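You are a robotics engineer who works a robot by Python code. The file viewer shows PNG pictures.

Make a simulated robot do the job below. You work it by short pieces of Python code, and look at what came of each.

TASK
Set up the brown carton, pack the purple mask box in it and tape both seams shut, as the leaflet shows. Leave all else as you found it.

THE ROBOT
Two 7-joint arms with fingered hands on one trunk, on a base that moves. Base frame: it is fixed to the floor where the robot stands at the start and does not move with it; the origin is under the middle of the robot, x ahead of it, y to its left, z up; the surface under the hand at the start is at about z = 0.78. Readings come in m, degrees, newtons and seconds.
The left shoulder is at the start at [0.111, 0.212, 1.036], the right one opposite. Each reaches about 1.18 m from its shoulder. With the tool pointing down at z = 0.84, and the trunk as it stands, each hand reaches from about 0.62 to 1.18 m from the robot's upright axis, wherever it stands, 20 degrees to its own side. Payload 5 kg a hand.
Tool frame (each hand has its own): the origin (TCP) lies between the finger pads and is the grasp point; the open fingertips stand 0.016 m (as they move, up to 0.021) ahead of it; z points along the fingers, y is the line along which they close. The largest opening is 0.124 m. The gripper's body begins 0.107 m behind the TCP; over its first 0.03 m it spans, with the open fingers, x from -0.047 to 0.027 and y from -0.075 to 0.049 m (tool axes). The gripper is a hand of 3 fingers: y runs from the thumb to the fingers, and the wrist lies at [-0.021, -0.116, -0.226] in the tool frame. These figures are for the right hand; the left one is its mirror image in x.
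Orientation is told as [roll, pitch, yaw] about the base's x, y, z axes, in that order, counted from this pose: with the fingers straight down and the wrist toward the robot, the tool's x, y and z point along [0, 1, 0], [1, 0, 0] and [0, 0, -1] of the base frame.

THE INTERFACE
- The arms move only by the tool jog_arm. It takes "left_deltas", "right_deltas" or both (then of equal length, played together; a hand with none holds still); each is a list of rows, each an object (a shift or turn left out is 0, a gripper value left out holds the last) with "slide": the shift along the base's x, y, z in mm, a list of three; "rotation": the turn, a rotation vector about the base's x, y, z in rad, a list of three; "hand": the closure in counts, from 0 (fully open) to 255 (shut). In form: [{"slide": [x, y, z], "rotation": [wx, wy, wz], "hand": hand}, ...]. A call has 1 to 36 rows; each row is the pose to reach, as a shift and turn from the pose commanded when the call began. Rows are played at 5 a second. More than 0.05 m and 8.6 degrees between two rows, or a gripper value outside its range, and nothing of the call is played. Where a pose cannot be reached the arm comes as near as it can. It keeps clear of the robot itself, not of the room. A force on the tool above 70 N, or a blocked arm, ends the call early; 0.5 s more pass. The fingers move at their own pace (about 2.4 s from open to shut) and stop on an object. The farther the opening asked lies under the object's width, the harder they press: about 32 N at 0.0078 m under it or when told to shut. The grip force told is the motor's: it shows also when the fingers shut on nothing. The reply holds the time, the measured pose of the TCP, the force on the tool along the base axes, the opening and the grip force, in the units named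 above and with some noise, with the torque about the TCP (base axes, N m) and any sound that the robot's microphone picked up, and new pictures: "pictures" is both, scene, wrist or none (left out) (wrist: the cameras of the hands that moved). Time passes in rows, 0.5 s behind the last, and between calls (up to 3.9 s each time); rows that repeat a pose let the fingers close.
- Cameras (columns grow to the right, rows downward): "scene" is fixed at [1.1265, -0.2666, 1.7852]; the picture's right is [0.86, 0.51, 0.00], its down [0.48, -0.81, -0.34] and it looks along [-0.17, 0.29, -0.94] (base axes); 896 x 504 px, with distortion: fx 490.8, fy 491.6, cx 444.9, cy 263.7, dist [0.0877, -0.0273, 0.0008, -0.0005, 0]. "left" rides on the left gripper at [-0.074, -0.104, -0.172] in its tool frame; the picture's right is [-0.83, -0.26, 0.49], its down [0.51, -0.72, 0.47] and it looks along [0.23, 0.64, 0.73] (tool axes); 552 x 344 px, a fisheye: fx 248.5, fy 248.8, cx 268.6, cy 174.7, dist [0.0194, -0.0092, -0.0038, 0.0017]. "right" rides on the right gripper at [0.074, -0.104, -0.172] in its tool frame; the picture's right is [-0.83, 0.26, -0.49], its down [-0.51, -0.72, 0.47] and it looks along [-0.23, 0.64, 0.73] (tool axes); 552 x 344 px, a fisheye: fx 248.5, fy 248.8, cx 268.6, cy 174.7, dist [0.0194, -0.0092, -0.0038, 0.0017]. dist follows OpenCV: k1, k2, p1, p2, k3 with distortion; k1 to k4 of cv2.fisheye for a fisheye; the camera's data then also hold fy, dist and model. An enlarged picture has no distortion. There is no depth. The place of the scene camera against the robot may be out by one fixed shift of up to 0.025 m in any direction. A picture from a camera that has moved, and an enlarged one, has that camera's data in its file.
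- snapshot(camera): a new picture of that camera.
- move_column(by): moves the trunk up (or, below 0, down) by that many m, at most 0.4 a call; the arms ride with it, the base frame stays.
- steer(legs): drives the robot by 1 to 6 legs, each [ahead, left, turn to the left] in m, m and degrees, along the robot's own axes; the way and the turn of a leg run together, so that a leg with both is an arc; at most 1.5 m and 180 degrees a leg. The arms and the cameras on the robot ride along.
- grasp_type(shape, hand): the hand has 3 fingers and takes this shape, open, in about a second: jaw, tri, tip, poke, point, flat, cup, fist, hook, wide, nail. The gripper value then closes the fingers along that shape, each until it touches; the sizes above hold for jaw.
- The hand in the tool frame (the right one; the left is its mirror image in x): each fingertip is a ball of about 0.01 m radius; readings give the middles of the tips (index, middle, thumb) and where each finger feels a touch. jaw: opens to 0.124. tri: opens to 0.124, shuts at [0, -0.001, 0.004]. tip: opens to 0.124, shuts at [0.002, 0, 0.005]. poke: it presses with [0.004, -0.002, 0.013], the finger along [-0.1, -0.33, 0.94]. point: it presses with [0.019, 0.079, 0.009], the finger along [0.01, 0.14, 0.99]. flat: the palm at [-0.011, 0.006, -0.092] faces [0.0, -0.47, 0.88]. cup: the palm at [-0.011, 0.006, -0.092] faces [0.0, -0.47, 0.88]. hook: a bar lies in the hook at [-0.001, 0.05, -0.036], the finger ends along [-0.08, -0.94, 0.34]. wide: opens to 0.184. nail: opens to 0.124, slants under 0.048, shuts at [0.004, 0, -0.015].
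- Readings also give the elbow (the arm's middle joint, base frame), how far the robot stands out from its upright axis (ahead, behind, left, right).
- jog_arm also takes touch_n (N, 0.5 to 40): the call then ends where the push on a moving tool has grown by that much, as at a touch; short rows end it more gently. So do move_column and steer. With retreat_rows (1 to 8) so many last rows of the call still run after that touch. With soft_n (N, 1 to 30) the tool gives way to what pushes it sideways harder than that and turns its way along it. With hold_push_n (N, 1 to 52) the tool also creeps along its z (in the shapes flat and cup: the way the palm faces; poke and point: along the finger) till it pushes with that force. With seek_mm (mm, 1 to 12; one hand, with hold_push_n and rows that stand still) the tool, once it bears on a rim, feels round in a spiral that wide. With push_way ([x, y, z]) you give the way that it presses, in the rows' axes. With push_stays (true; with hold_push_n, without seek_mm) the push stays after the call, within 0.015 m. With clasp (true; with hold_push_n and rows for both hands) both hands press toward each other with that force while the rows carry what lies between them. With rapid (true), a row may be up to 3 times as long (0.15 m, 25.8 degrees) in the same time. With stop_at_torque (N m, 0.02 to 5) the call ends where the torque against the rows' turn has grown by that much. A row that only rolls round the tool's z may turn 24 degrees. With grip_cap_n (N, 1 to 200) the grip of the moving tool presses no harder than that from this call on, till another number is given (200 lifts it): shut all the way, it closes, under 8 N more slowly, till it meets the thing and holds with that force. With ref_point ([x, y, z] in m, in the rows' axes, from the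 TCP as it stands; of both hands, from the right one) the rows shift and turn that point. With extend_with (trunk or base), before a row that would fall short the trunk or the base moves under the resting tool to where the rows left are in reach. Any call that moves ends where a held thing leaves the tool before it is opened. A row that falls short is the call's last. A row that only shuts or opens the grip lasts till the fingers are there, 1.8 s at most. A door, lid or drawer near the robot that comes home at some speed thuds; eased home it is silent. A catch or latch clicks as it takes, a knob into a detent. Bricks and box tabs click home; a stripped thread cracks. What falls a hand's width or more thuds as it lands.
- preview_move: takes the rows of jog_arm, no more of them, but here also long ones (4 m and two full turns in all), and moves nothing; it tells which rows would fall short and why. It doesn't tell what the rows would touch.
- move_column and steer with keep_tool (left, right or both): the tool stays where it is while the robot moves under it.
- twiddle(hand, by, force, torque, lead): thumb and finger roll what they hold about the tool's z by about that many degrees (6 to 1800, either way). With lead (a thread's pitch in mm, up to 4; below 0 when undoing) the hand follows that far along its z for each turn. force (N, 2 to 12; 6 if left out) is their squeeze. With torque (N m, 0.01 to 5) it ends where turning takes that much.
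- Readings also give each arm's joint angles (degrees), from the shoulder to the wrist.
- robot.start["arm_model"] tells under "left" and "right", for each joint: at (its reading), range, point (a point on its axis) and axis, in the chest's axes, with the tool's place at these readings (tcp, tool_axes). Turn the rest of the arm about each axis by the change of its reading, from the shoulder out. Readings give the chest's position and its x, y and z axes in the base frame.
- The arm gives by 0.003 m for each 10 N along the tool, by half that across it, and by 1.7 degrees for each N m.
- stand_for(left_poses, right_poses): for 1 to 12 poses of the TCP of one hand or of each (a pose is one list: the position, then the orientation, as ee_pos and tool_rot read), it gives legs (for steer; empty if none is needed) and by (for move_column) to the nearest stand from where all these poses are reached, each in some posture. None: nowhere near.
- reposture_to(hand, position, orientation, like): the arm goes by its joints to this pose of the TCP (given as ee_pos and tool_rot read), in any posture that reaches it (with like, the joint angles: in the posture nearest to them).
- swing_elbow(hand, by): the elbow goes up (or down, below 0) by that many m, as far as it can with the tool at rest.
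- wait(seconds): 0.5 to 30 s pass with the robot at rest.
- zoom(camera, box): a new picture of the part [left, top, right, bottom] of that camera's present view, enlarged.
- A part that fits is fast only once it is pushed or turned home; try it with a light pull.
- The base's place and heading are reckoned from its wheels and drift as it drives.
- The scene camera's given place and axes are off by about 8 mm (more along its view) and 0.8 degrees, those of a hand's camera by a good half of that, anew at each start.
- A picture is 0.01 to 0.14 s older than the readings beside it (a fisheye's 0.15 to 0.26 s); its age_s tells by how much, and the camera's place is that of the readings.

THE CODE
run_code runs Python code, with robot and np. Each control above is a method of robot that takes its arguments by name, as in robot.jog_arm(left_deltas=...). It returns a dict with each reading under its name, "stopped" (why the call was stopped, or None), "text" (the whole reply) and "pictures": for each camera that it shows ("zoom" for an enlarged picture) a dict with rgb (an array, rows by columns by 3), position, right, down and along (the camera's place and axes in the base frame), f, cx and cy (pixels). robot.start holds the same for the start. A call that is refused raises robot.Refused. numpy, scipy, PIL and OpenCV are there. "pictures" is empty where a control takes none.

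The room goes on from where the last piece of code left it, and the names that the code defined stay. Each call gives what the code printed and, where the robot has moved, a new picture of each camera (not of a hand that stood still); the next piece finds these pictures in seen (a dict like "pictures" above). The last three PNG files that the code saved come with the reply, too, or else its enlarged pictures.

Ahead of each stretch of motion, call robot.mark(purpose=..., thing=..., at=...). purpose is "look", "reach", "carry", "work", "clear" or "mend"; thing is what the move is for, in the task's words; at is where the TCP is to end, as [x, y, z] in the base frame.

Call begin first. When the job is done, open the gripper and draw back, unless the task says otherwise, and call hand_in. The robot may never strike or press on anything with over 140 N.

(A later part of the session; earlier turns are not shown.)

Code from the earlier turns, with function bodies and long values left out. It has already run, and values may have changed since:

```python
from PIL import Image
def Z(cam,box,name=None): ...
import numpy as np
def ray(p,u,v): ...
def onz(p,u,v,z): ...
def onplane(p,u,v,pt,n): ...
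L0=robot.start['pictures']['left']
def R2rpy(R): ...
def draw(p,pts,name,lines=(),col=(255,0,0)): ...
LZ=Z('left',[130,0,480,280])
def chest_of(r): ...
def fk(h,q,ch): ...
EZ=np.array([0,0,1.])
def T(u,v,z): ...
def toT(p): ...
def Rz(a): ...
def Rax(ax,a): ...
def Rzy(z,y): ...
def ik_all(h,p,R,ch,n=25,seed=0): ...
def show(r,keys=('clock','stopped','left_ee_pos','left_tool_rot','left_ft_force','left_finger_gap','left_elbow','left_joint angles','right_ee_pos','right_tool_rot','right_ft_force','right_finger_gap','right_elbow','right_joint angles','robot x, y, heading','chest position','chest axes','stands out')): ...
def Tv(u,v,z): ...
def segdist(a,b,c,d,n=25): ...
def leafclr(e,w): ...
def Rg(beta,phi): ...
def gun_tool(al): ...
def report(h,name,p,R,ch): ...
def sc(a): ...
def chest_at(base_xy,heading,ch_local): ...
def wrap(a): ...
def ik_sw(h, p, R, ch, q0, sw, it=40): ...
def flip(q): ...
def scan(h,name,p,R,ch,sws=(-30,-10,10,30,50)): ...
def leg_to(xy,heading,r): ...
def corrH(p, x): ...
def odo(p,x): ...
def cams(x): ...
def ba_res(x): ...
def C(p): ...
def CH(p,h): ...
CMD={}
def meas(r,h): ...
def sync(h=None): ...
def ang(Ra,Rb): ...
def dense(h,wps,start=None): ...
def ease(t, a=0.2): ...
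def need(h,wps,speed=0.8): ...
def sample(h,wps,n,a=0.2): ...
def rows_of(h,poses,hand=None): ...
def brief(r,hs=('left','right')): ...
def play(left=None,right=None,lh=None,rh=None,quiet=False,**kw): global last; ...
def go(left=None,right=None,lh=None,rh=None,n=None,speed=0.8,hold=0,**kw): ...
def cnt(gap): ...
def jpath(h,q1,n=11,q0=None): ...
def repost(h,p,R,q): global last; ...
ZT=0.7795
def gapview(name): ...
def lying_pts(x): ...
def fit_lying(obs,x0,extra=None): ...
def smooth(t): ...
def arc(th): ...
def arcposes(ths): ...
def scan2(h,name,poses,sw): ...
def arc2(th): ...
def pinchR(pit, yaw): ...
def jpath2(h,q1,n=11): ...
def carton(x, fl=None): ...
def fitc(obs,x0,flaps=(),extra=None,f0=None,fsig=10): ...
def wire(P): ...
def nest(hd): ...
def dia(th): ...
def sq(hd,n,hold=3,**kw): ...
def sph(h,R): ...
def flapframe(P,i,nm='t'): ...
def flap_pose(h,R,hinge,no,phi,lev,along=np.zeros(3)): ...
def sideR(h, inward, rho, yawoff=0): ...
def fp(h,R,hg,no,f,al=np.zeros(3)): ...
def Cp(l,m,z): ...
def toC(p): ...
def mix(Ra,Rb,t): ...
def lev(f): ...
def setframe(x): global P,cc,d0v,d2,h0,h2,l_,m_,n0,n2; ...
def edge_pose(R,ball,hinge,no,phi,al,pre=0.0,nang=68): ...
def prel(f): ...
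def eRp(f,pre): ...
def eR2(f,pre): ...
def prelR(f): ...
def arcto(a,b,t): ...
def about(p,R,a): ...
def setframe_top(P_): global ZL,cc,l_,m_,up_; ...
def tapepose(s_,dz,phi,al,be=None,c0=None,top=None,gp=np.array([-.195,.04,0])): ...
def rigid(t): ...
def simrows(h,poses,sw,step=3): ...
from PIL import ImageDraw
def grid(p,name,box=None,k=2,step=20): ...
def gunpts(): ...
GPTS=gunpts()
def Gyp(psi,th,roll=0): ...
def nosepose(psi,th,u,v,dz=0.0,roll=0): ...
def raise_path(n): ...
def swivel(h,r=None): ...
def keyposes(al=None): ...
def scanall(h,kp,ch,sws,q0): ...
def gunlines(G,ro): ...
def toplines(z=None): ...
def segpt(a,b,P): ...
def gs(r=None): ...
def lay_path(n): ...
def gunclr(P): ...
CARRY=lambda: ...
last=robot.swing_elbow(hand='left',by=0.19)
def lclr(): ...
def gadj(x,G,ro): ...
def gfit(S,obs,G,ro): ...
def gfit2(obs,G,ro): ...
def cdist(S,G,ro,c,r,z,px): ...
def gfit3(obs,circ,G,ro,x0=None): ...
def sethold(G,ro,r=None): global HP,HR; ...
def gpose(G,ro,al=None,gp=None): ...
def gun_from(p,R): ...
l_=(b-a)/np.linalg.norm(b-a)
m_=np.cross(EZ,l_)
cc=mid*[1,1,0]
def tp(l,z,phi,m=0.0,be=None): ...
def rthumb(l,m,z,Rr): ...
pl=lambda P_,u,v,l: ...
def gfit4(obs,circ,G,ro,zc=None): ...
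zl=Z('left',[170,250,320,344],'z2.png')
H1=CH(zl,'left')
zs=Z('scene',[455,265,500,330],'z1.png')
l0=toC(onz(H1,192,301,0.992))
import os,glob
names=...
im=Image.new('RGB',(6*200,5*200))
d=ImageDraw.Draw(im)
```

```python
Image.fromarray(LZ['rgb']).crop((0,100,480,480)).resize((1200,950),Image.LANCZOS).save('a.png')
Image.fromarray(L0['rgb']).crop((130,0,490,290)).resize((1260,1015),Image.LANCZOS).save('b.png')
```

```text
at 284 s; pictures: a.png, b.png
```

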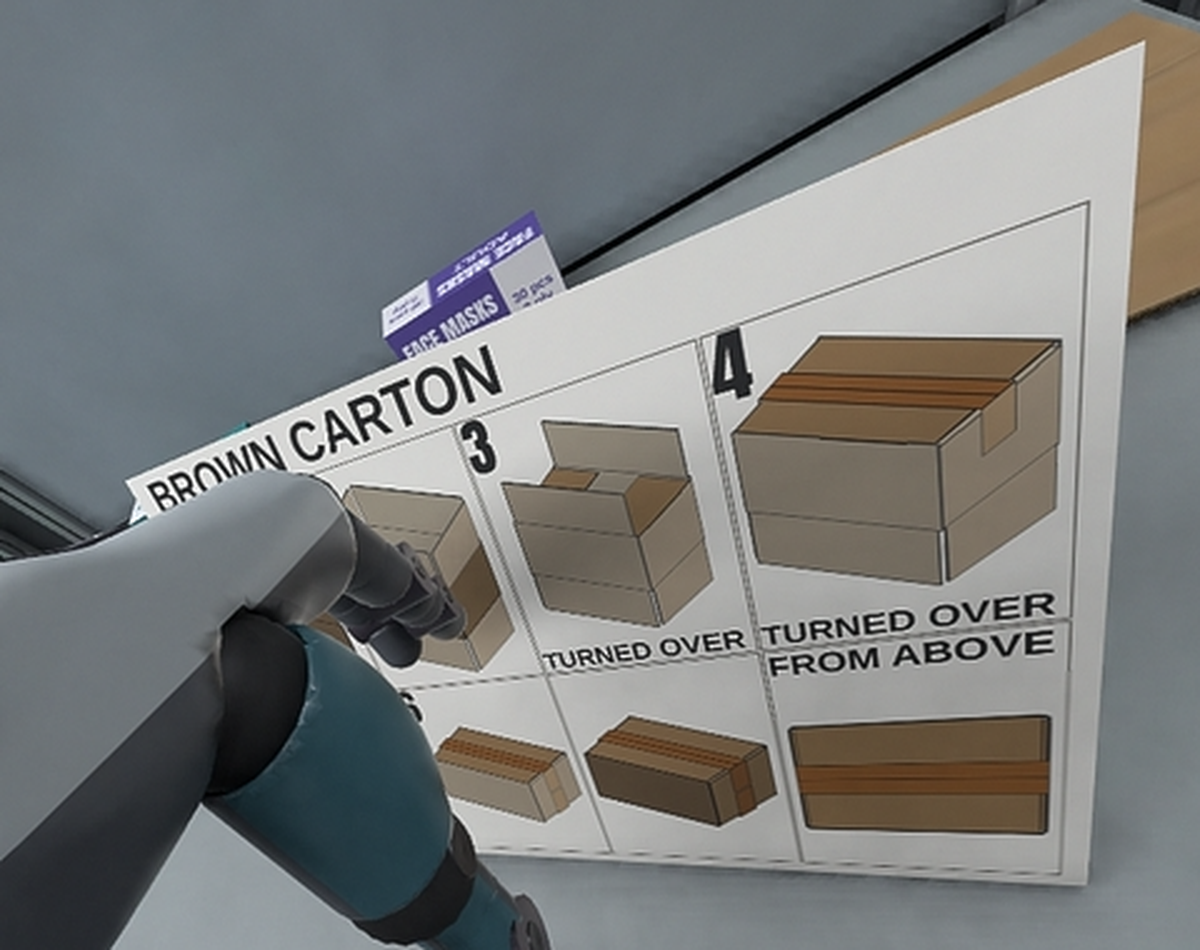

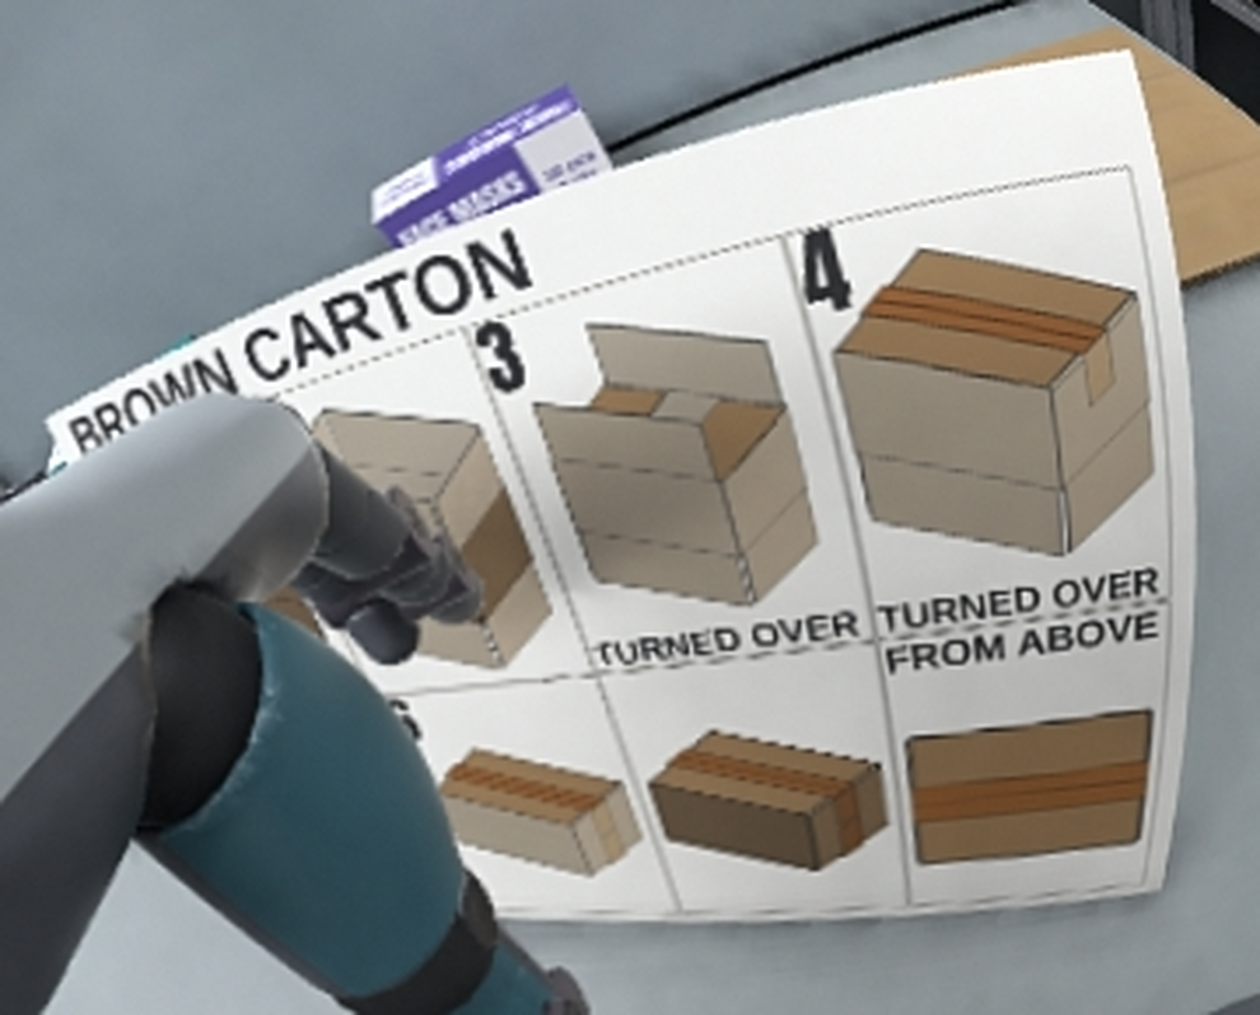

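```python
zs=Z('scene',[560,270,700,400],'z1.png');S1=C(zs)
zl=Z('left',[30,20,200,140],'z2.png');H1=CH(zl,'left')
sr=Z('right',[150,20,330,130],'z3.png');Hr=CH(sr,'right')
```

```text
at 284 s; pictures: z1.png, z2.png, z3.png
```

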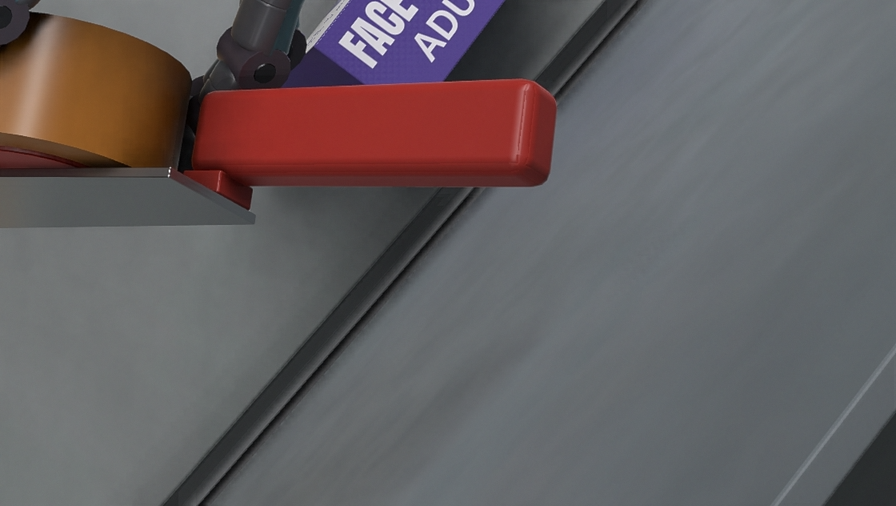

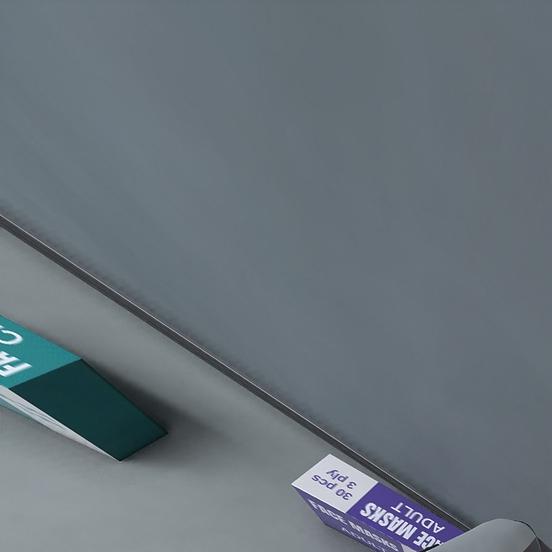

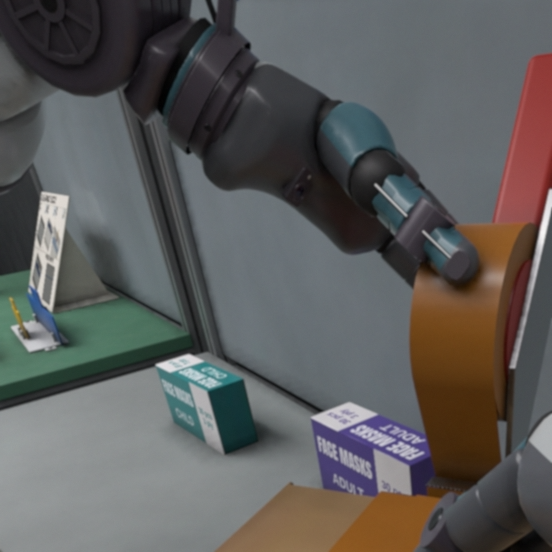

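```python
def plane_of(P_,a,b):
    o,d1=ray(P_,*a);_,d2=ray(P_,*b);n=np.cross(d1,d2);return o,n/np.linalg.norm(n)
for nm,(a,b),(c,d) in (('table edge',((161,505),(440,190)),((0,229),(300,429))),('panel edge',((203,505),(477,190)),((0,213),(300,413)))):
    o,n=plane_of(S1,a,b);print(nm,[toT(onplane(H1,*x,o,n)) for x in (c,d)],[toT(onz(S1,*x,ZT)) for x in (a,b)])
sg=Z('scene',[740,130,896,300],'z1.png')
G,ro=gun_from(*meas(last,'left'));print(max(toT(x)[0] for x in ro+GPTS@G.T))
```

```text
table edge [array([0.7658, 1.2237, 0.7422]), array([0.7639, 0.8297, 0.7411])] [array([0.7568, 0.2833, 0.7795]), array([0.758 , 0.5148, 0.7795])]
panel edge [array([0.7742, 1.2047, 0.7675]), array([0.7731, 0.822 , 0.7747])] [array([0.7722, 0.2984, 0.7795]), array([0.7723, 0.5289, 0.7795])]
0.7400078962655209
at 284 s; pictures: z1.png
```

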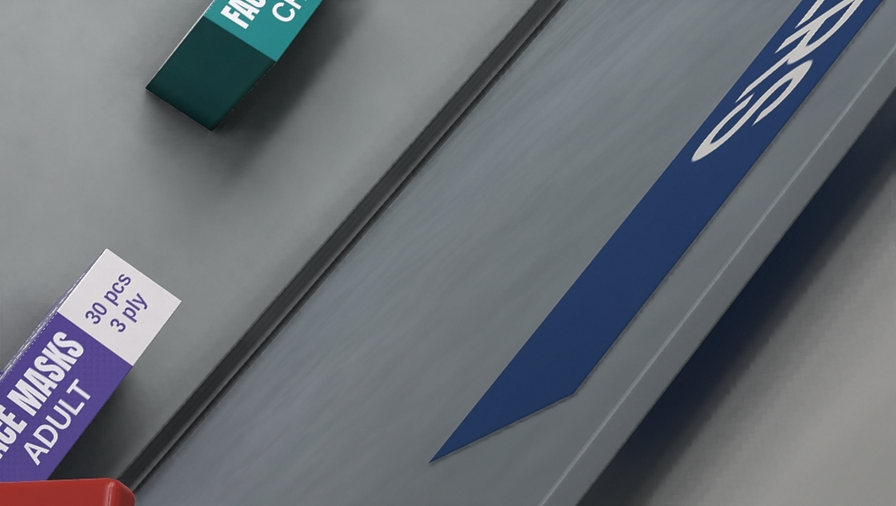

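```python
W=[tp(0.166,0.995,316,m=-0.008),tp(0.13,1.02,328,m=-0.002),tp(0.092,1.014,335,m=-0.002),tp(0.088,1.0,335,m=-0.002)]
P=sample('left',W,need('left',W));
def umax(P): return max(max(toT(x)[0] for x in ro_+GPTS@G_.T) for G_,ro_ in (gun_from(*q) for q in P))
print(len(P),umax(P),np.array(list(gunclr(P)))[:,4],umax([tp(0.135,0.93,335)]))
assert umax(P)<0.762
robot.mark(purpose='mend',thing='tape on bottom seam (far leg was cut short)',at=[float(x) for x in P[-1][0]])
r=play(left=P+[P[-1]]*2);gs()
zs=Z('scene',[420,240,560,345]);S1=C(zs);G,ro=gun_from(*meas(last,'left'));draw(S1,[],'z1.png',gunlines(G,ro))
```

```text
8 0.7413193076858857 [0.041 0.035 0.026 0.019 0.017 0.015 0.005 0.   ] 0.7581258090858697
t 285.7 stopped None
  left T [0.5591 0.3062 1.1107] rot [-51.0, 49.2, 17.3] err mm [-1.3 -1.8  1.1] 0.4deg F [ 0.1 -0.7 -1.6] M [-0.1   0.16 -0.04] gap 0.1065 grip 32.1 elb [0.15 0.76 1.19] q [ 88  37 -63  88  80 -66 112]
  * left_mean force [-0.61, 0.02, -2.88]
  * left_touch [[-0.0061, 0.0475, 0.0075], [0.0181, 0.0511, 0.0081], [-0.0049, -0.0526, 0.006]]
  * right_mean force [-0.62, 0.65, 14.09]
  * right_touch [None, [-0.0223, 0.0272, 0.0159], [-0.0075, -0.0329, 0.0145]]
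  * left joints allow a turn about the tool's z of [60.0, -110.0]
  * heard rip
roller [ 0.0858 -0.0018  1.0011] phi 335.0 FL [-0.6  0.2  1.1] ML [-0.01  0.19 -0.04] FR [-0.4  0.8 14.1] gap 0.1065 None
at 286 s; pictures: scene, left, z1.png
```

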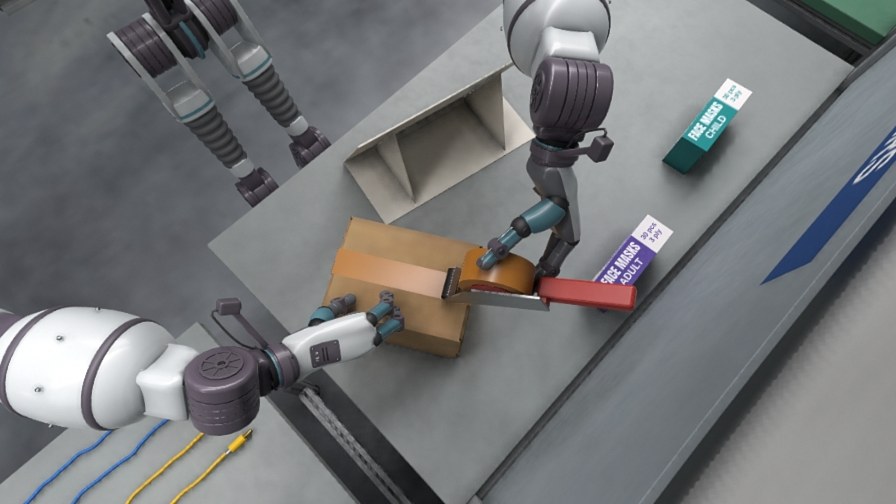

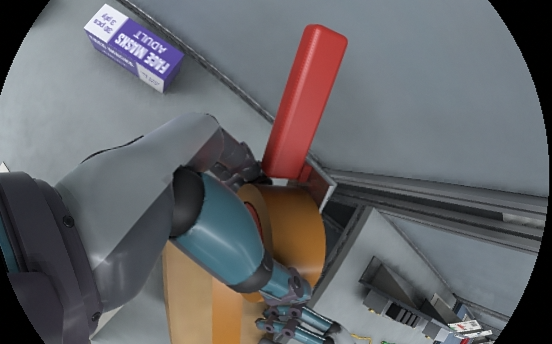

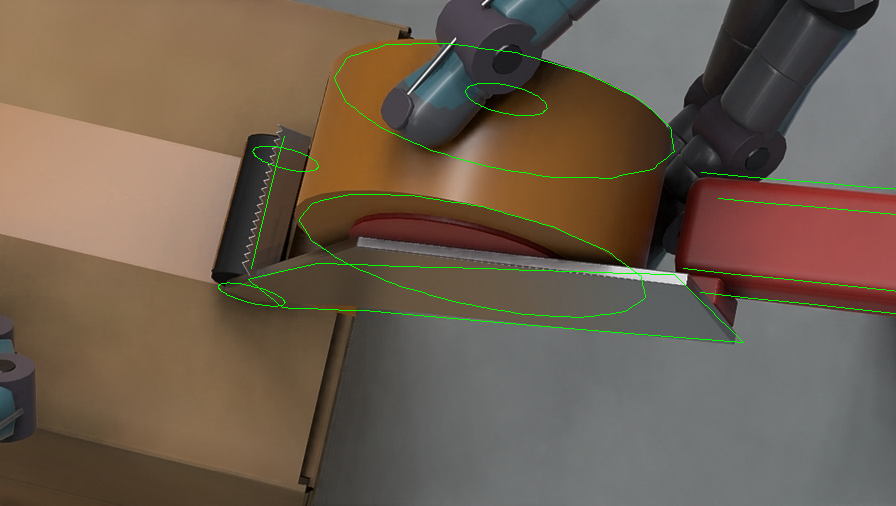

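```python
L=[tp(l,z,335,m=-0.005) for l,z in((.091,.999),(.098,.9985),(.106,.9985),(.113,.9985),(.119,.9985),(.123,.998),(.126,.9965),(.128,.994),(.1295,.991),(.1305,.987),(.1315,.982),(.132,.978),(.132,.978),(.132,.978))]
r=play(left=L[:7]+[L[6]]*2);gs()
fl=np.array([l_,m_,EZ])@np.array(r['left_mean force'])+[0,0,4]
if fl[0]>0.8 and fl[2]<6:
    r=play(left=L[7:]);gs()
zs=Z('scene',[420,240,560,345]);S1=C(zs);G,ro=gun_from(*meas(last,'left'));draw(S1,[],'z1.png',gunlines(G,ro))
```

```text
t 287.9 stopped None
  left T [0.5932 0.3239 1.1086] rot [-51.0, 48.8, 17.3] err mm [-1.4 -1.1  2.5] 0.6deg F [1.8 1.6 0.1] M [-0.05  0.05 -0.01] gap 0.1064 grip 32.0 elb [0.16 0.75 1.2 ] q [ 89  35 -63  81  83 -65 107]
  * left_mean force [1.51, 0.58, -0.64]
  * left_touch [[-0.0072, 0.0472, 0.0076], [0.0178, 0.0508, 0.0076], [-0.0055, -0.0517, 0.0064]]
  * right_mean force [-0.36, 0.22, 13.82]
  * right_touch [None, [-0.0208, 0.0256, 0.015], [-0.007, -0.0334, 0.0152]]
  * left joints allow a turn about the tool's z of [170.0, -90.0]
  * heard rip
roller [ 0.1249 -0.0042  0.9984] phi 334.6 FL [1.6 0.1 3.4] ML [-0.02  0.07 -0.01] FR [-0.3  0.3 13.8] gap 0.1064 None
t 289.8 stopped None
  left T [0.6008 0.3298 1.0957] rot [-51.9, 49.4, 17.0] err mm [1.1 1.8 8.1] 0.4deg F [ 7.1  5.7 12.8] M [-0.32  0.38  0.06] gap 0.1033 grip 31.9 elb [0.16 0.75 1.19] q [ 88  35 -62  79  83 -64 105]
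  * left_mean force [8.86, 3.94, 12.69]
  * left_touch [[-0.0073, 0.046, 0.0085], [0.0162, 0.0478, 0.0071], [-0.0104, -0.054, 0.0056]]
  * right_mean force [0.58, -1.83, 14.59]
  * right_touch [None, [-0.0209, 0.0274, 0.0159], [-0.007, -0.0327, 0.0153]]
  * left joints allow a turn about the tool's z of [160.0, -90.0]
roller [ 0.1335 -0.0047  0.9865] phi 335.2 FL [ 9.6  1.2 16.7] ML [-0.08  0.49  0.06] FR [ 0.  -1.9 14.6] gap 0.1033 None
at 290 s; pictures: scene, left, z1.png
```

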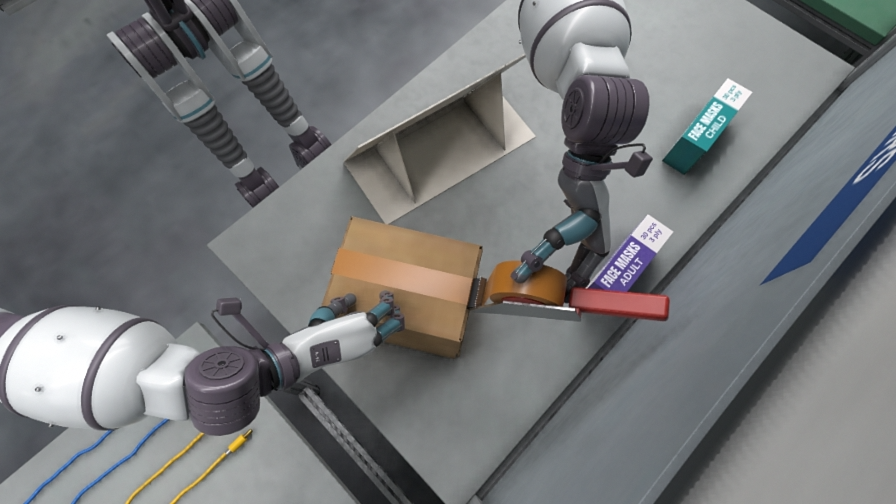

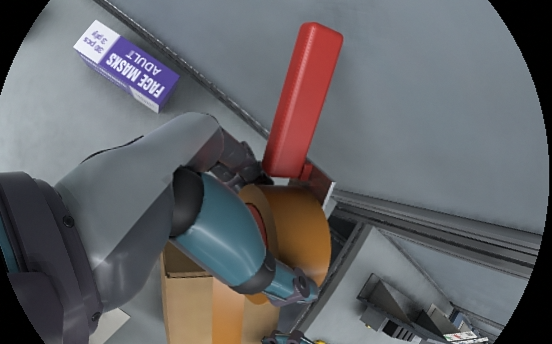

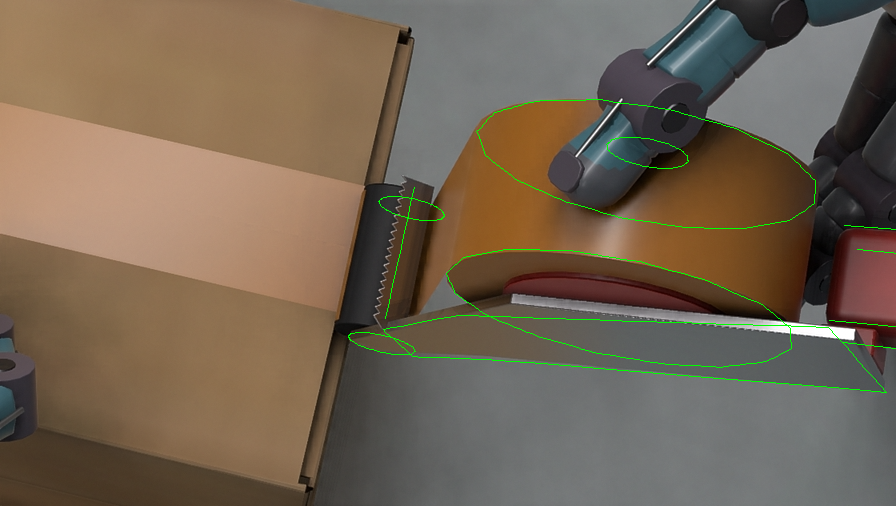

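```python
L=[tp(l,z,ph,m=-0.005) for l,z,ph in((.132,.983,334.5),(.133,.988,334),(.134,.991,333.5),(.135,.991,333),(.135,.991,333),(.135,.991,333))]
r=play(left=L);gs()
zs=Z('scene',[440,240,680,345]);S1=C(zs);G,ro=gun_from(*meas(last,'left'));draw(S1,[],'z1.png',gunlines(G,ro))
```

```text
t 291.2 stopped None
  left T [0.5972 0.3242 1.1058] rot [-51.0, 46.4, 17.2] err mm [-1.7 -3.4  2.4] 0.9deg F [ 1.3 -0.5 -3.6] M [ 0.08  0.03 -0.01] gap 0.1051 grip 31.9 elb [0.16 0.75 1.19] q [ 88  36 -63  82  80 -64 106]
  * left_mean force [-0.28, 0.06, -4.02]
  * left_touch [[-0.0075, 0.047, 0.0081], [0.0167, 0.0522, 0.007], [-0.0017, -0.0518, 0.006]]
  * right_mean force [-0.19, 0.75, 11.68]
  * right_touch [None, [-0.0211, 0.0267, 0.015], [-0.0071, -0.0334, 0.0152]]
  * left joints allow a turn about the tool's z of [170.0, -90.0]
  * heard rip
roller [ 0.1332 -0.0058  0.9923] phi 332.2 FL [-0.3  0.1 -0. ] ML [ 0.08 -0.01 -0.01] FR [ 0.   0.8 11.7] gap 0.1051 None
at 291 s; pictures: scene, left, z1.png
```

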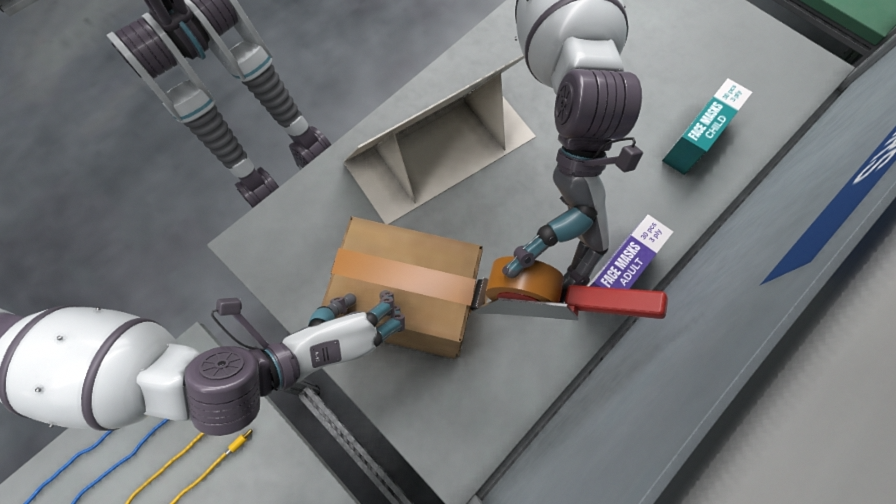

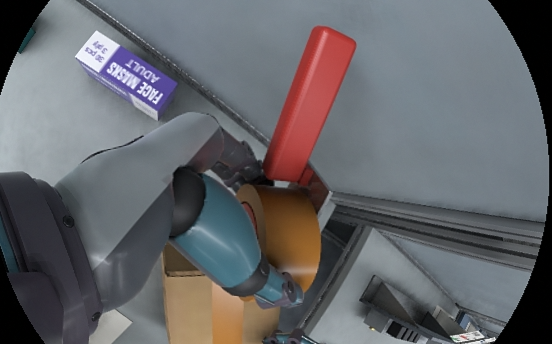

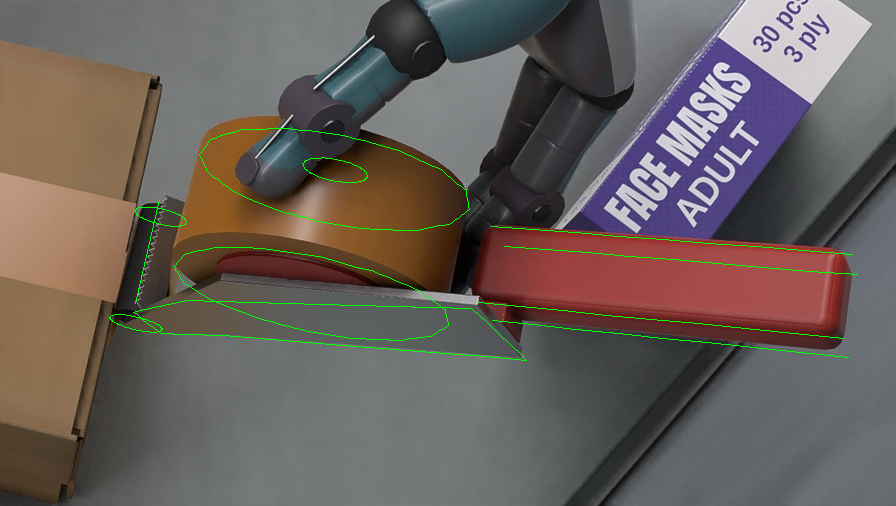

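```python
robot.mark(purpose='work',thing='tape on bottom seam, far end wall',at=[float(x) for x in tp(.133,.935,335)[0]])
L=[tp(l,z,ph,m=-0.006) for l,z,ph in((.136,.989,334),(.1365,.985,335),(.136,.981,335),(.134,.979,335),(.132,.978,335),(.132,.978,335),(.132,.978,335))]
r=play(left=L);gs()
fl=np.array([l_,m_,EZ])@np.array(r['left_mean force'])+[0,0,4]
if abs(fl[2])<2.5:
    L=[tp(0.132,z,335,m=-0.006) for z in 0.978-0.042*ease(np.arange(1,10)/9,0.3)]
    r=play(left=L+[L[-1]]*2,hold_push_n=2.6,push_way=[float(x) for x in -l_]);gs()
zs=Z('scene',[440,240,680,345]);S1=C(zs);G,ro=gun_from(*meas(last,'left'));draw(S1,[],'z1.png',gunlines(G,ro))
```

```text
t 293.0 stopped None
  left T [0.6003 0.3278 1.0895] rot [-51.2, 48.0, 17.3] err mm [0.1 0.7 1.9] 1.2deg F [ 2.8  2.5 -4. ] M [ 0.25 -0.39  0.1 ] gap 0.1062 grip 31.2 elb [0.16 0.75 1.19] q [ 88  35 -63  80  82 -64 106]
  * left_mean force [3.96, 1.48, -3.84]
  * left_touch [[-0.0055, 0.0478, 0.0083], [0.0179, 0.0522, 0.0059], [-0.0039, -0.051, 0.0061]]
  * right_mean force [-0.74, -0.65, 14.16]
  * right_touch [None, [-0.0208, 0.0263, 0.0152], [-0.0063, -0.0332, 0.0152]]
  * left joints allow a turn about the tool's z of [160.0, -90.0]
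roller [ 0.1347 -0.0049  0.9782] phi 333.8 FL [4.2 0.3 0.2] ML [ 0.02 -0.46  0.1 ] FR [-0.9 -0.4 14.2] gap 0.1062 None
t 295.6 stopped None
  left T [0.6005 0.3273 1.0473] rot [-51.2, 48.2, 17.2] err mm [0. 0. 0.] 1.0deg F [ 3.   1.4 -4. ] M [ 0.16 -0.27  0.06] gap 0.1064 grip 31.5 elb [0.15 0.74 1.17] q [ 85  35 -63  78  81 -61 104]
  * left_mean force [2.97, 0.53, -4.07]
  * left_touch [[-0.0051, 0.0483, 0.0081], [0.018, 0.0519, 0.007], [-0.0054, -0.0527, 0.0058]]
  * right_mean force [-1.62, -0.18, 14.28]
  * right_touch [None, [-0.0214, 0.0276, 0.0145], [-0.0074, -0.0332, 0.0141]]
  * left joints allow a turn about the tool's z of [150.0, -80.0]
  * heard rip
roller [ 0.1341 -0.0053  0.9363] phi 334.0 FL [ 3.  -0.3 -0.1] ML [ 0.   -0.31  0.06] FR [-1.6  0.3 14.3] gap 0.1064 None
at 296 s; pictures: scene, left, z1.png
```

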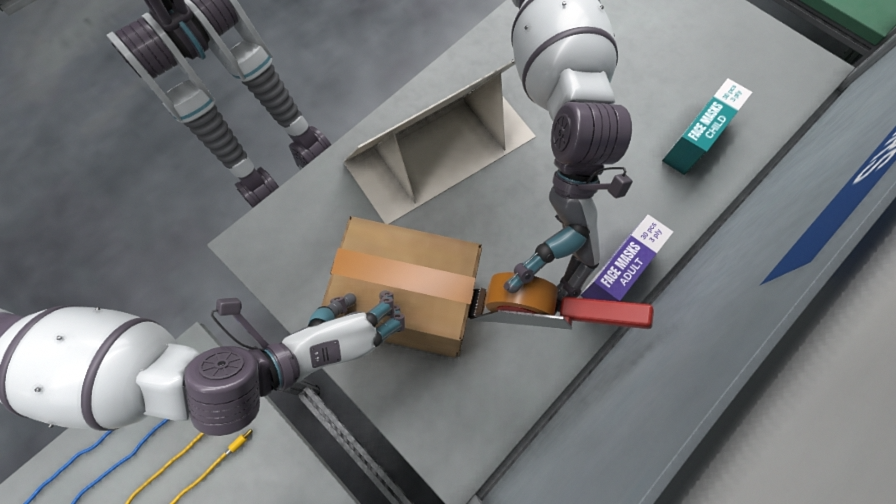

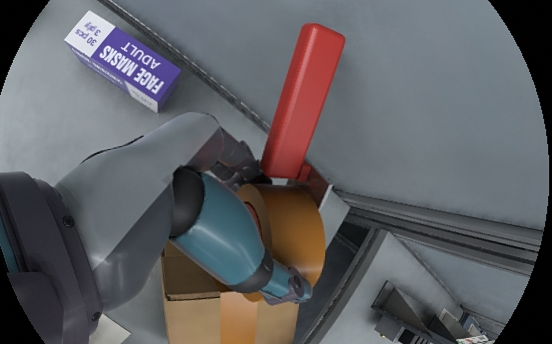

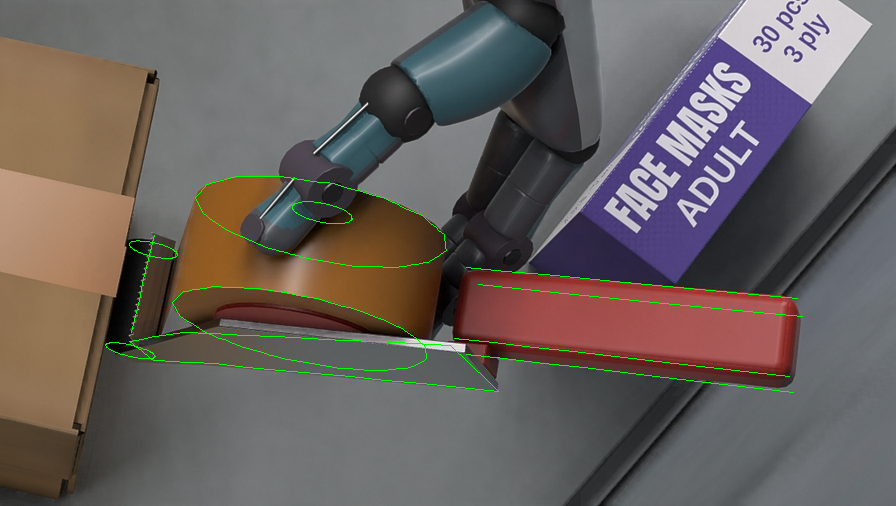

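```python
robot.mark(purpose='work',thing='cut the tape',at=[float(x) for x in tp(.134,.935,311)[0]])
CMD['left']=tp(0.1325,0.936,335,m=-0.006)
L=[tp(0.1325+0.001*s,0.936-0.002*s,335-24*s,m=-0.006) for s in ease(np.arange(1,8)/7,0.2)]
r=play(left=L);gs()
if 'snap' in str(r.get('heard')):
    robot.mark(purpose='clear',thing='tape gun',at=[float(x) for x in tp(.178,.955,314)[0]])
    r=go(left=[tp(0.15,0.937,311,m=-0.006),tp(0.178,0.955,314,m=-0.005)],n=5);gs()
    zl=Z('left',[170,250,320,344],'z2.png');H1=CH(zl,'left')
```

```text
t 297.4 stopped None
  left T [0.5566 0.2997 1.0697] rot [-51.3, 24.2, 17.5] err mm [-0.4 -1.7  1.7] 1.1deg F [ 2.7  2.2 -2.4] M [ 0.17 -0.22  0.05] gap 0.1064 grip 32.5 elb [0.13 0.77 1.17] q [ 84  39 -68  98  51 -58 119]
  * left_touch [[-0.0061, 0.0486, 0.0084], [0.0181, 0.0523, 0.0066], [-0.0041, -0.0508, 0.0059]]
  * right_touch [None, [-0.0218, 0.0277, 0.0155], [-0.0065, -0.0343, 0.0144]]
  * left joints allow a turn about the tool's z of [360.0, -100.0]
  * heard snap
roller [ 0.1346 -0.0063  0.9351] phi 310.0 FL [3.5 0.5 1.6] ML [ 0.03 -0.28  0.05] FR [-1.7  0.5 14.7] gap 0.1064 None
t 298.9 stopped None
  left T [0.6017 0.3274 1.0893] rot [-51.6, 27.7, 17.0] err mm [ 1.  -1.2  2.1] 0.5deg F [ 0.   0.3 -3.2] M [0.01 0.04 0.04] gap 0.1064 grip 32.2 elb [0.14 0.76 1.19] q [ 87  38 -66  90  61 -57 111]
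  * left_touch [[-0.0063, 0.0483, 0.0076], [0.018, 0.0507, 0.0068], [-0.0051, -0.0524, 0.0057]]
  * right_touch [None, [-0.0212, 0.0252, 0.0155], [-0.0072, -0.0329, 0.0156]]
  * left joints allow a turn about the tool's z of [50.0, -120.0]
roller [ 0.1792 -0.0062  0.9568] phi 313.5 FL [0.2 0.3 0.8] ML [0.03 0.03 0.04] FR [-0.8 -0.8 13.3] gap 0.1064 None
at 299 s; pictures: scene, left, z2.png
```

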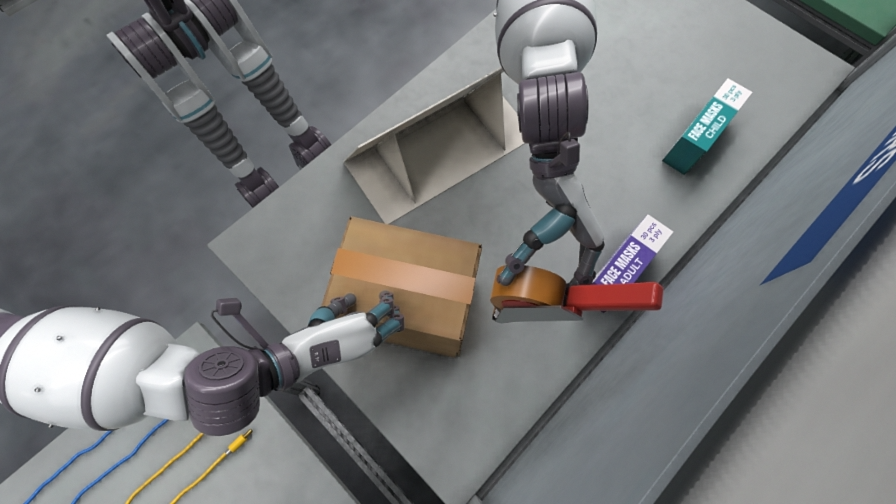

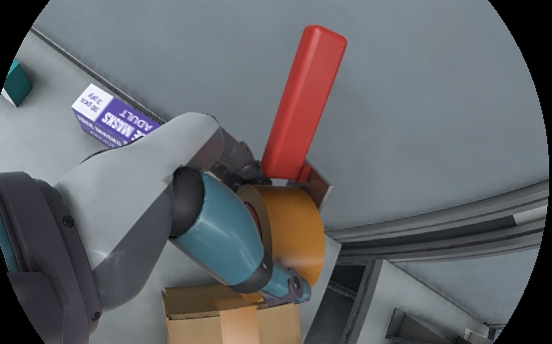

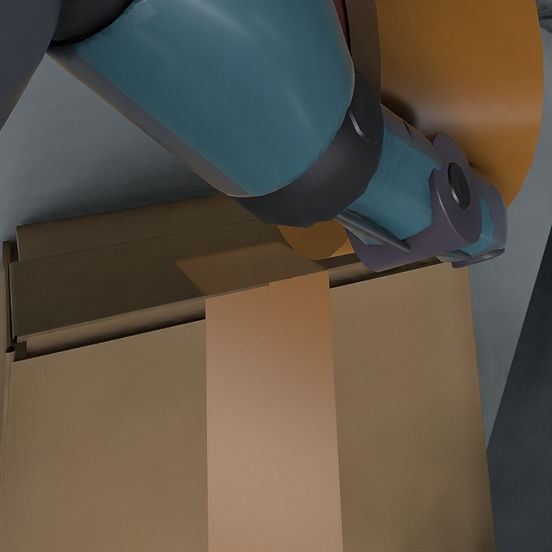

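```python
print([j for j in robot.start['arm_model']['right']['range']])
def turnpose(th,c,be,delta=10,hb=0.045,dl=-0.085):
    # th=0: carton upside down; c = centre of the closed bottom face; returns tcp pose and carton axes
    b=Tv(np.cos(np.radians(be)),np.sin(np.radians(be)),0);mm=np.cross(EZ,b);Q=Rax(b,th)
    n=Q@EZ;y=Q@mm   # n points out of the closed bottom
    z=b*np.cos(np.radians(delta))+n*np.sin(np.radians(delta))
    return c+dl*b-hb*n,Rzy(z,y)
def tpath(sgn,be0=31,be1=25,c1=(0.40,0.24),n=8,delta=10,hb=0.045):
    out=[]
    for s in np.linspace(0,1,n+1):
        th=sgn*180*s;be=be0+(be1-be0)*s;b=Tv(np.cos(np.radians(be)),np.sin(np.radians(be)),0);nn=Rax(b,th)@EZ
        mid=(cc+0.887*EZ)*(1-s)+T(*c1,0.885)*s+0.085*np.sin(np.pi*s)**0.6*EZ if 0<s<1 else ((cc+0.887*EZ) if s==0 else T(*c1,0.885))
        out.append(('%d'%th,turnpose(th,mid+0.105*nn,be,delta,hb)))
    return out
def scanR(kp,sws,ch=None):
    for sw in sws:
        q=np.array(last['right_joint angles'],float);print(' sw',sw)
        for nm,(p,R) in kp:
            o=ik_sw('right',p,R,ch or chest_of(last),q,sw,it=150)
            if o is None:print('   ',nm,'none');continue
            q=o[0];qq=q if q[5]<0 else flip(q)
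            print('    %-5s'%nm,np.round(qq).astype(int),'flip',np.round(flip(qq)[4:]).astype(int),'elb',np.round(toT(o[1]),2),'wr',np.round(toT(o[2]),2),'cam',np.round(toT(p+R@[.074,-.104,-.172]),2))
for sg in(1,-1):
    print('dir',sg);scanR(tpath(sg,n=6),(-40,0))
```

```text
[[-66.0, 170.0], [-23.0, 147.0], [-147.0, 147.0], [2.0, 144.0], [-164.0, 164.0], [-115.0, 115.0], [-172.0, 172.0]]
dir 1
 sw -40
    0     [ 20  38 -19 106 135 -44 170] flip [-45  44 -10] elb [-0.2  -0.21  0.94] wr [ 0.21 -0.04  0.93] cam [0.26 0.   0.84]
    30    [ 19  38 -20 106 162 -41 172] flip [-18  41  -8] elb [-0.21 -0.2   0.94] wr [ 0.2  -0.04  0.92] cam [0.24 0.04 0.85]
    60    [  18   37  -24  105 -165  -40  165] flip [ 15  40 -15] elb [-0.22 -0.2   0.93] wr [ 0.18 -0.01  0.88] cam [0.21 0.09 0.85]
    90    [  18   36  -32  106 -131  -45  156] flip [ 49  45 -24] elb [-0.22 -0.19  0.92] wr [0.15 0.05 0.86] cam [0.17 0.15 0.87]
    120   [  21   37  -44  108 -101  -56  153] flip [ 79  56 -27] elb [-0.2  -0.19  0.92] wr [0.12 0.11 0.84] cam [0.15 0.2  0.89]
    150   [ 27  37 -57 110 -77 -69 161] flip [103  69 -19] elb [-0.17 -0.18  0.93] wr [0.09 0.17 0.85] cam [0.14 0.23 0.93]
    180   [ 32  35 -66 110 -57 -76 179] flip [123  76  -1] elb [-0.13 -0.17  0.93] wr [0.07 0.21 0.84] cam [0.14 0.23 0.93]
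 sw 0
    0     [  53   60  -71  106 -162  -36  119] flip [ 18  36 -61] elb [-0.09 -0.32  1.11] wr [ 0.21 -0.04  0.93] cam [0.26 0.   0.84]
    30    [  52   60  -71  106 -140  -48  125] flip [ 40  48 -55] elb [-0.09 -0.32  1.1 ] wr [ 0.2  -0.04  0.92] cam [0.24 0.04 0.85]
    60    [  52   57  -76  105 -120  -61  131] flip [ 60  61 -49] elb [-0.08 -0.31  1.08] wr [ 0.18 -0.01  0.89] cam [0.21 0.09 0.85]
    90    [  55   53  -85  106 -100  -75  140] flip [ 80  75 -40] elb [-0.06 -0.28  1.07] wr [0.15 0.04 0.86] cam [0.17 0.15 0.87]
    120   [ 61  47 -97 108 -79 -89 153] flip [101  89 -27] elb [-0.01 -0.25  1.06] wr [0.12 0.11 0.84] cam [0.15 0.2  0.89]
    150   [  67   41 -108  110  -56 -100  174] flip [124 100  -6] elb [ 0.04 -0.21  1.06] wr [0.09 0.17 0.85] cam [0.14 0.23 0.93]
    180   [  71   35 -114  110  -36 -101 -158] flip [144 101  22] elb [ 0.07 -0.17  1.06] wr [0.07 0.21 0.84] cam [0.14 0.23 0.93]
dir -1
 sw -40
    0     [ 20  38 -19 106 135 -44 170] flip [-45  44 -10] elb [-0.2  -0.21  0.94] wr [ 0.21 -0.04  0.93] cam [0.26 0.   0.84]
    -30   [  22   41  -20  121   96  -41 -174] flip [-84  41   6] elb [-0.19 -0.23  0.96] wr [ 0.18 -0.    1.04] cam [0.26 0.   0.96]
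    -60   [  26   42  -27  130   58  -47 -161] flip [-122   47   19] elb [-0.17 -0.23  0.96] wr [0.15 0.05 1.09] cam [0.24 0.03 1.03]
    -90   [  31   42  -39  134   25  -59 -159] flip [-155   59   21] elb [-0.14 -0.22  0.96] wr [0.11 0.12 1.09] cam [0.21 0.08 1.08]
    -120  [  34   40  -52  132   -4  -70 -165] flip [176  70  15] elb [-0.12 -0.21  0.96] wr [0.09 0.17 1.04] cam [0.18 0.14 1.08]
    -150  [  35   38  -62  125  -30  -76 -174] flip [150  76   6] elb [-0.12 -0.19  0.95] wr [0.07 0.21 0.96] cam [0.16 0.19 1.03]
    -180  [ 32  35 -66 110 -57 -76 179] flip [123  76  -1] elb [-0.13 -0.17  0.93] wr [0.07 0.21 0.84] cam [0.14 0.23 0.93]
 sw 0
    0     [  53   60  -71  106 -162  -36  119] flip [ 18  36 -61] elb [-0.09 -0.32  1.11] wr [ 0.21 -0.04  0.93] cam [0.26 0.   0.84]
    -30   [ 64  65 -77 121 169 -11 128] flip [-11  11 -52] elb [-0.07 -0.34  1.16] wr [ 0.18 -0.    1.04] cam [0.26 0.   0.96]
    -60   [  75   63  -87  130   30  -19 -112] flip [-150   19   68] elb [-0.04 -0.33  1.18] wr [0.15 0.05 1.09] cam [0.24 0.03 1.03]
    -90   [  81   56  -97  134   10  -47 -114] flip [-170   47   66] elb [ 0.02 -0.3   1.18] wr [0.11 0.12 1.09] cam [0.21 0.08 1.08]
    -120  [  82   47 -106  132   -3  -72 -125] flip [177  72  55] elb [ 0.06 -0.25  1.16] wr [0.09 0.17 1.04] cam [0.18 0.14 1.08]
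    -150  [  79   40 -112  125  -18  -91 -141] flip [162  91  39] elb [ 0.09 -0.21  1.12] wr [0.07 0.21 0.96] cam [0.16 0.19 1.03]
    -180  [  71   35 -114  110  -36 -101 -158] flip [144 101  22] elb [ 0.07 -0.17  1.06] wr [0.07 0.21 0.84] cam [0.14 0.23 0.93]
at 299 s; pictures: none, as the robot has not moved
```

```python
zs=Z('scene',[300,200,510,370],'z1.png');S1=C(zs)
za=Z('right',[100,120,340,344],'z2.png');Ha=CH(za,'right')
def gripturn(l,z=0.932,dl=0): return Cp(l,-0.001,z),Rzy(l_*np.cos(np.radians(dl))+EZ*np.sin(np.radians(dl)),m_)
q0=np.array(last['right_joint angles'])
for sw in(-15,0,15):
    o=ik_sw('right',*gripturn(-0.14,0.94),chest_of(last),np.array([53,60,-71,108,18,36,-61.]),sw,it=150);print(sw,np.round(o[0]),toT(o[1]),toT(o[2]))
    if sw==0:q1=o[0]
for t in np.linspace(0,1,11):
    q=q0+(q1-q0)*t;p,R,pts,_=fk('right',q,chest_of(last));print('%.1f'%t,np.round(toC(p),2),'cam',np.round(toC(p+R@[.074,-.104,-.172]),2),'wr',np.round(toT(pts[5]),2),np.round(R2rpy(R)))
```

```text
-15 [ 22.  57. -33. 114. -28.  31. -16.] [-0.1981 -0.3145  1.0494] [ 0.1622 -0.0722  0.9614]
0 [ 41.  66. -58. 114.   2.  29. -42.] [-0.1455 -0.3473  1.1221] [ 0.1622 -0.0721  0.9613]
15 [ 72.  69. -96. 114.  31.  32. -67.] [-0.0844 -0.3568  1.1946] [ 0.1622 -0.0721  0.9613]
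0.0 [-0.04 -0.06  1.01] cam [-0.16 -0.14  1.17] wr [ 0.41 -0.07  1.15] [40. -9. 26.]
0.1 [-0.04 -0.09  0.96] cam [-0.18 -0.13  1.12] wr [ 0.39 -0.08  1.12] [ 27. -13.  26.]
0.2 [-0.04 -0.12  0.93] cam [-0.19 -0.12  1.07] wr [ 0.37 -0.08  1.1 ] [ 13. -17.  28.]
0.3 [-0.04 -0.14  0.91] cam [-0.21 -0.11  1.03] wr [ 0.34 -0.08  1.07] [ -1. -21.  33.]
0.4 [-0.04 -0.16  0.9 ] cam [-0.23 -0.11  0.99] wr [ 0.32 -0.08  1.05] [-16. -24.  41.]
0.5 [-0.04 -0.16  0.9 ] cam [-0.24 -0.12  0.95] wr [ 0.29 -0.08  1.03] [-31. -25.  51.]
0.6 [-0.05 -0.16  0.9 ] cam [-0.26 -0.12  0.92] wr [ 0.27 -0.08  1.01] [-46. -24.  62.]
0.7 [-0.06 -0.13  0.92] cam [-0.27 -0.12  0.9 ] wr [ 0.24 -0.08  1.  ] [-60. -20.  73.]
0.8 [-0.08 -0.1   0.93] cam [-0.29 -0.12  0.88] wr [ 0.22 -0.07  0.98] [-72. -15.  85.]
0.9 [-0.1  -0.05  0.94] cam [-0.3  -0.11  0.87] wr [ 0.19 -0.07  0.97] [-82.  -8.  96.]
1.0 [-0.14 -0.    0.94] cam [-0.31 -0.1   0.87] wr [ 0.16 -0.07  0.96] [-90.  -0. 107.]
at 299 s; pictures: z1.png, z2.png
```

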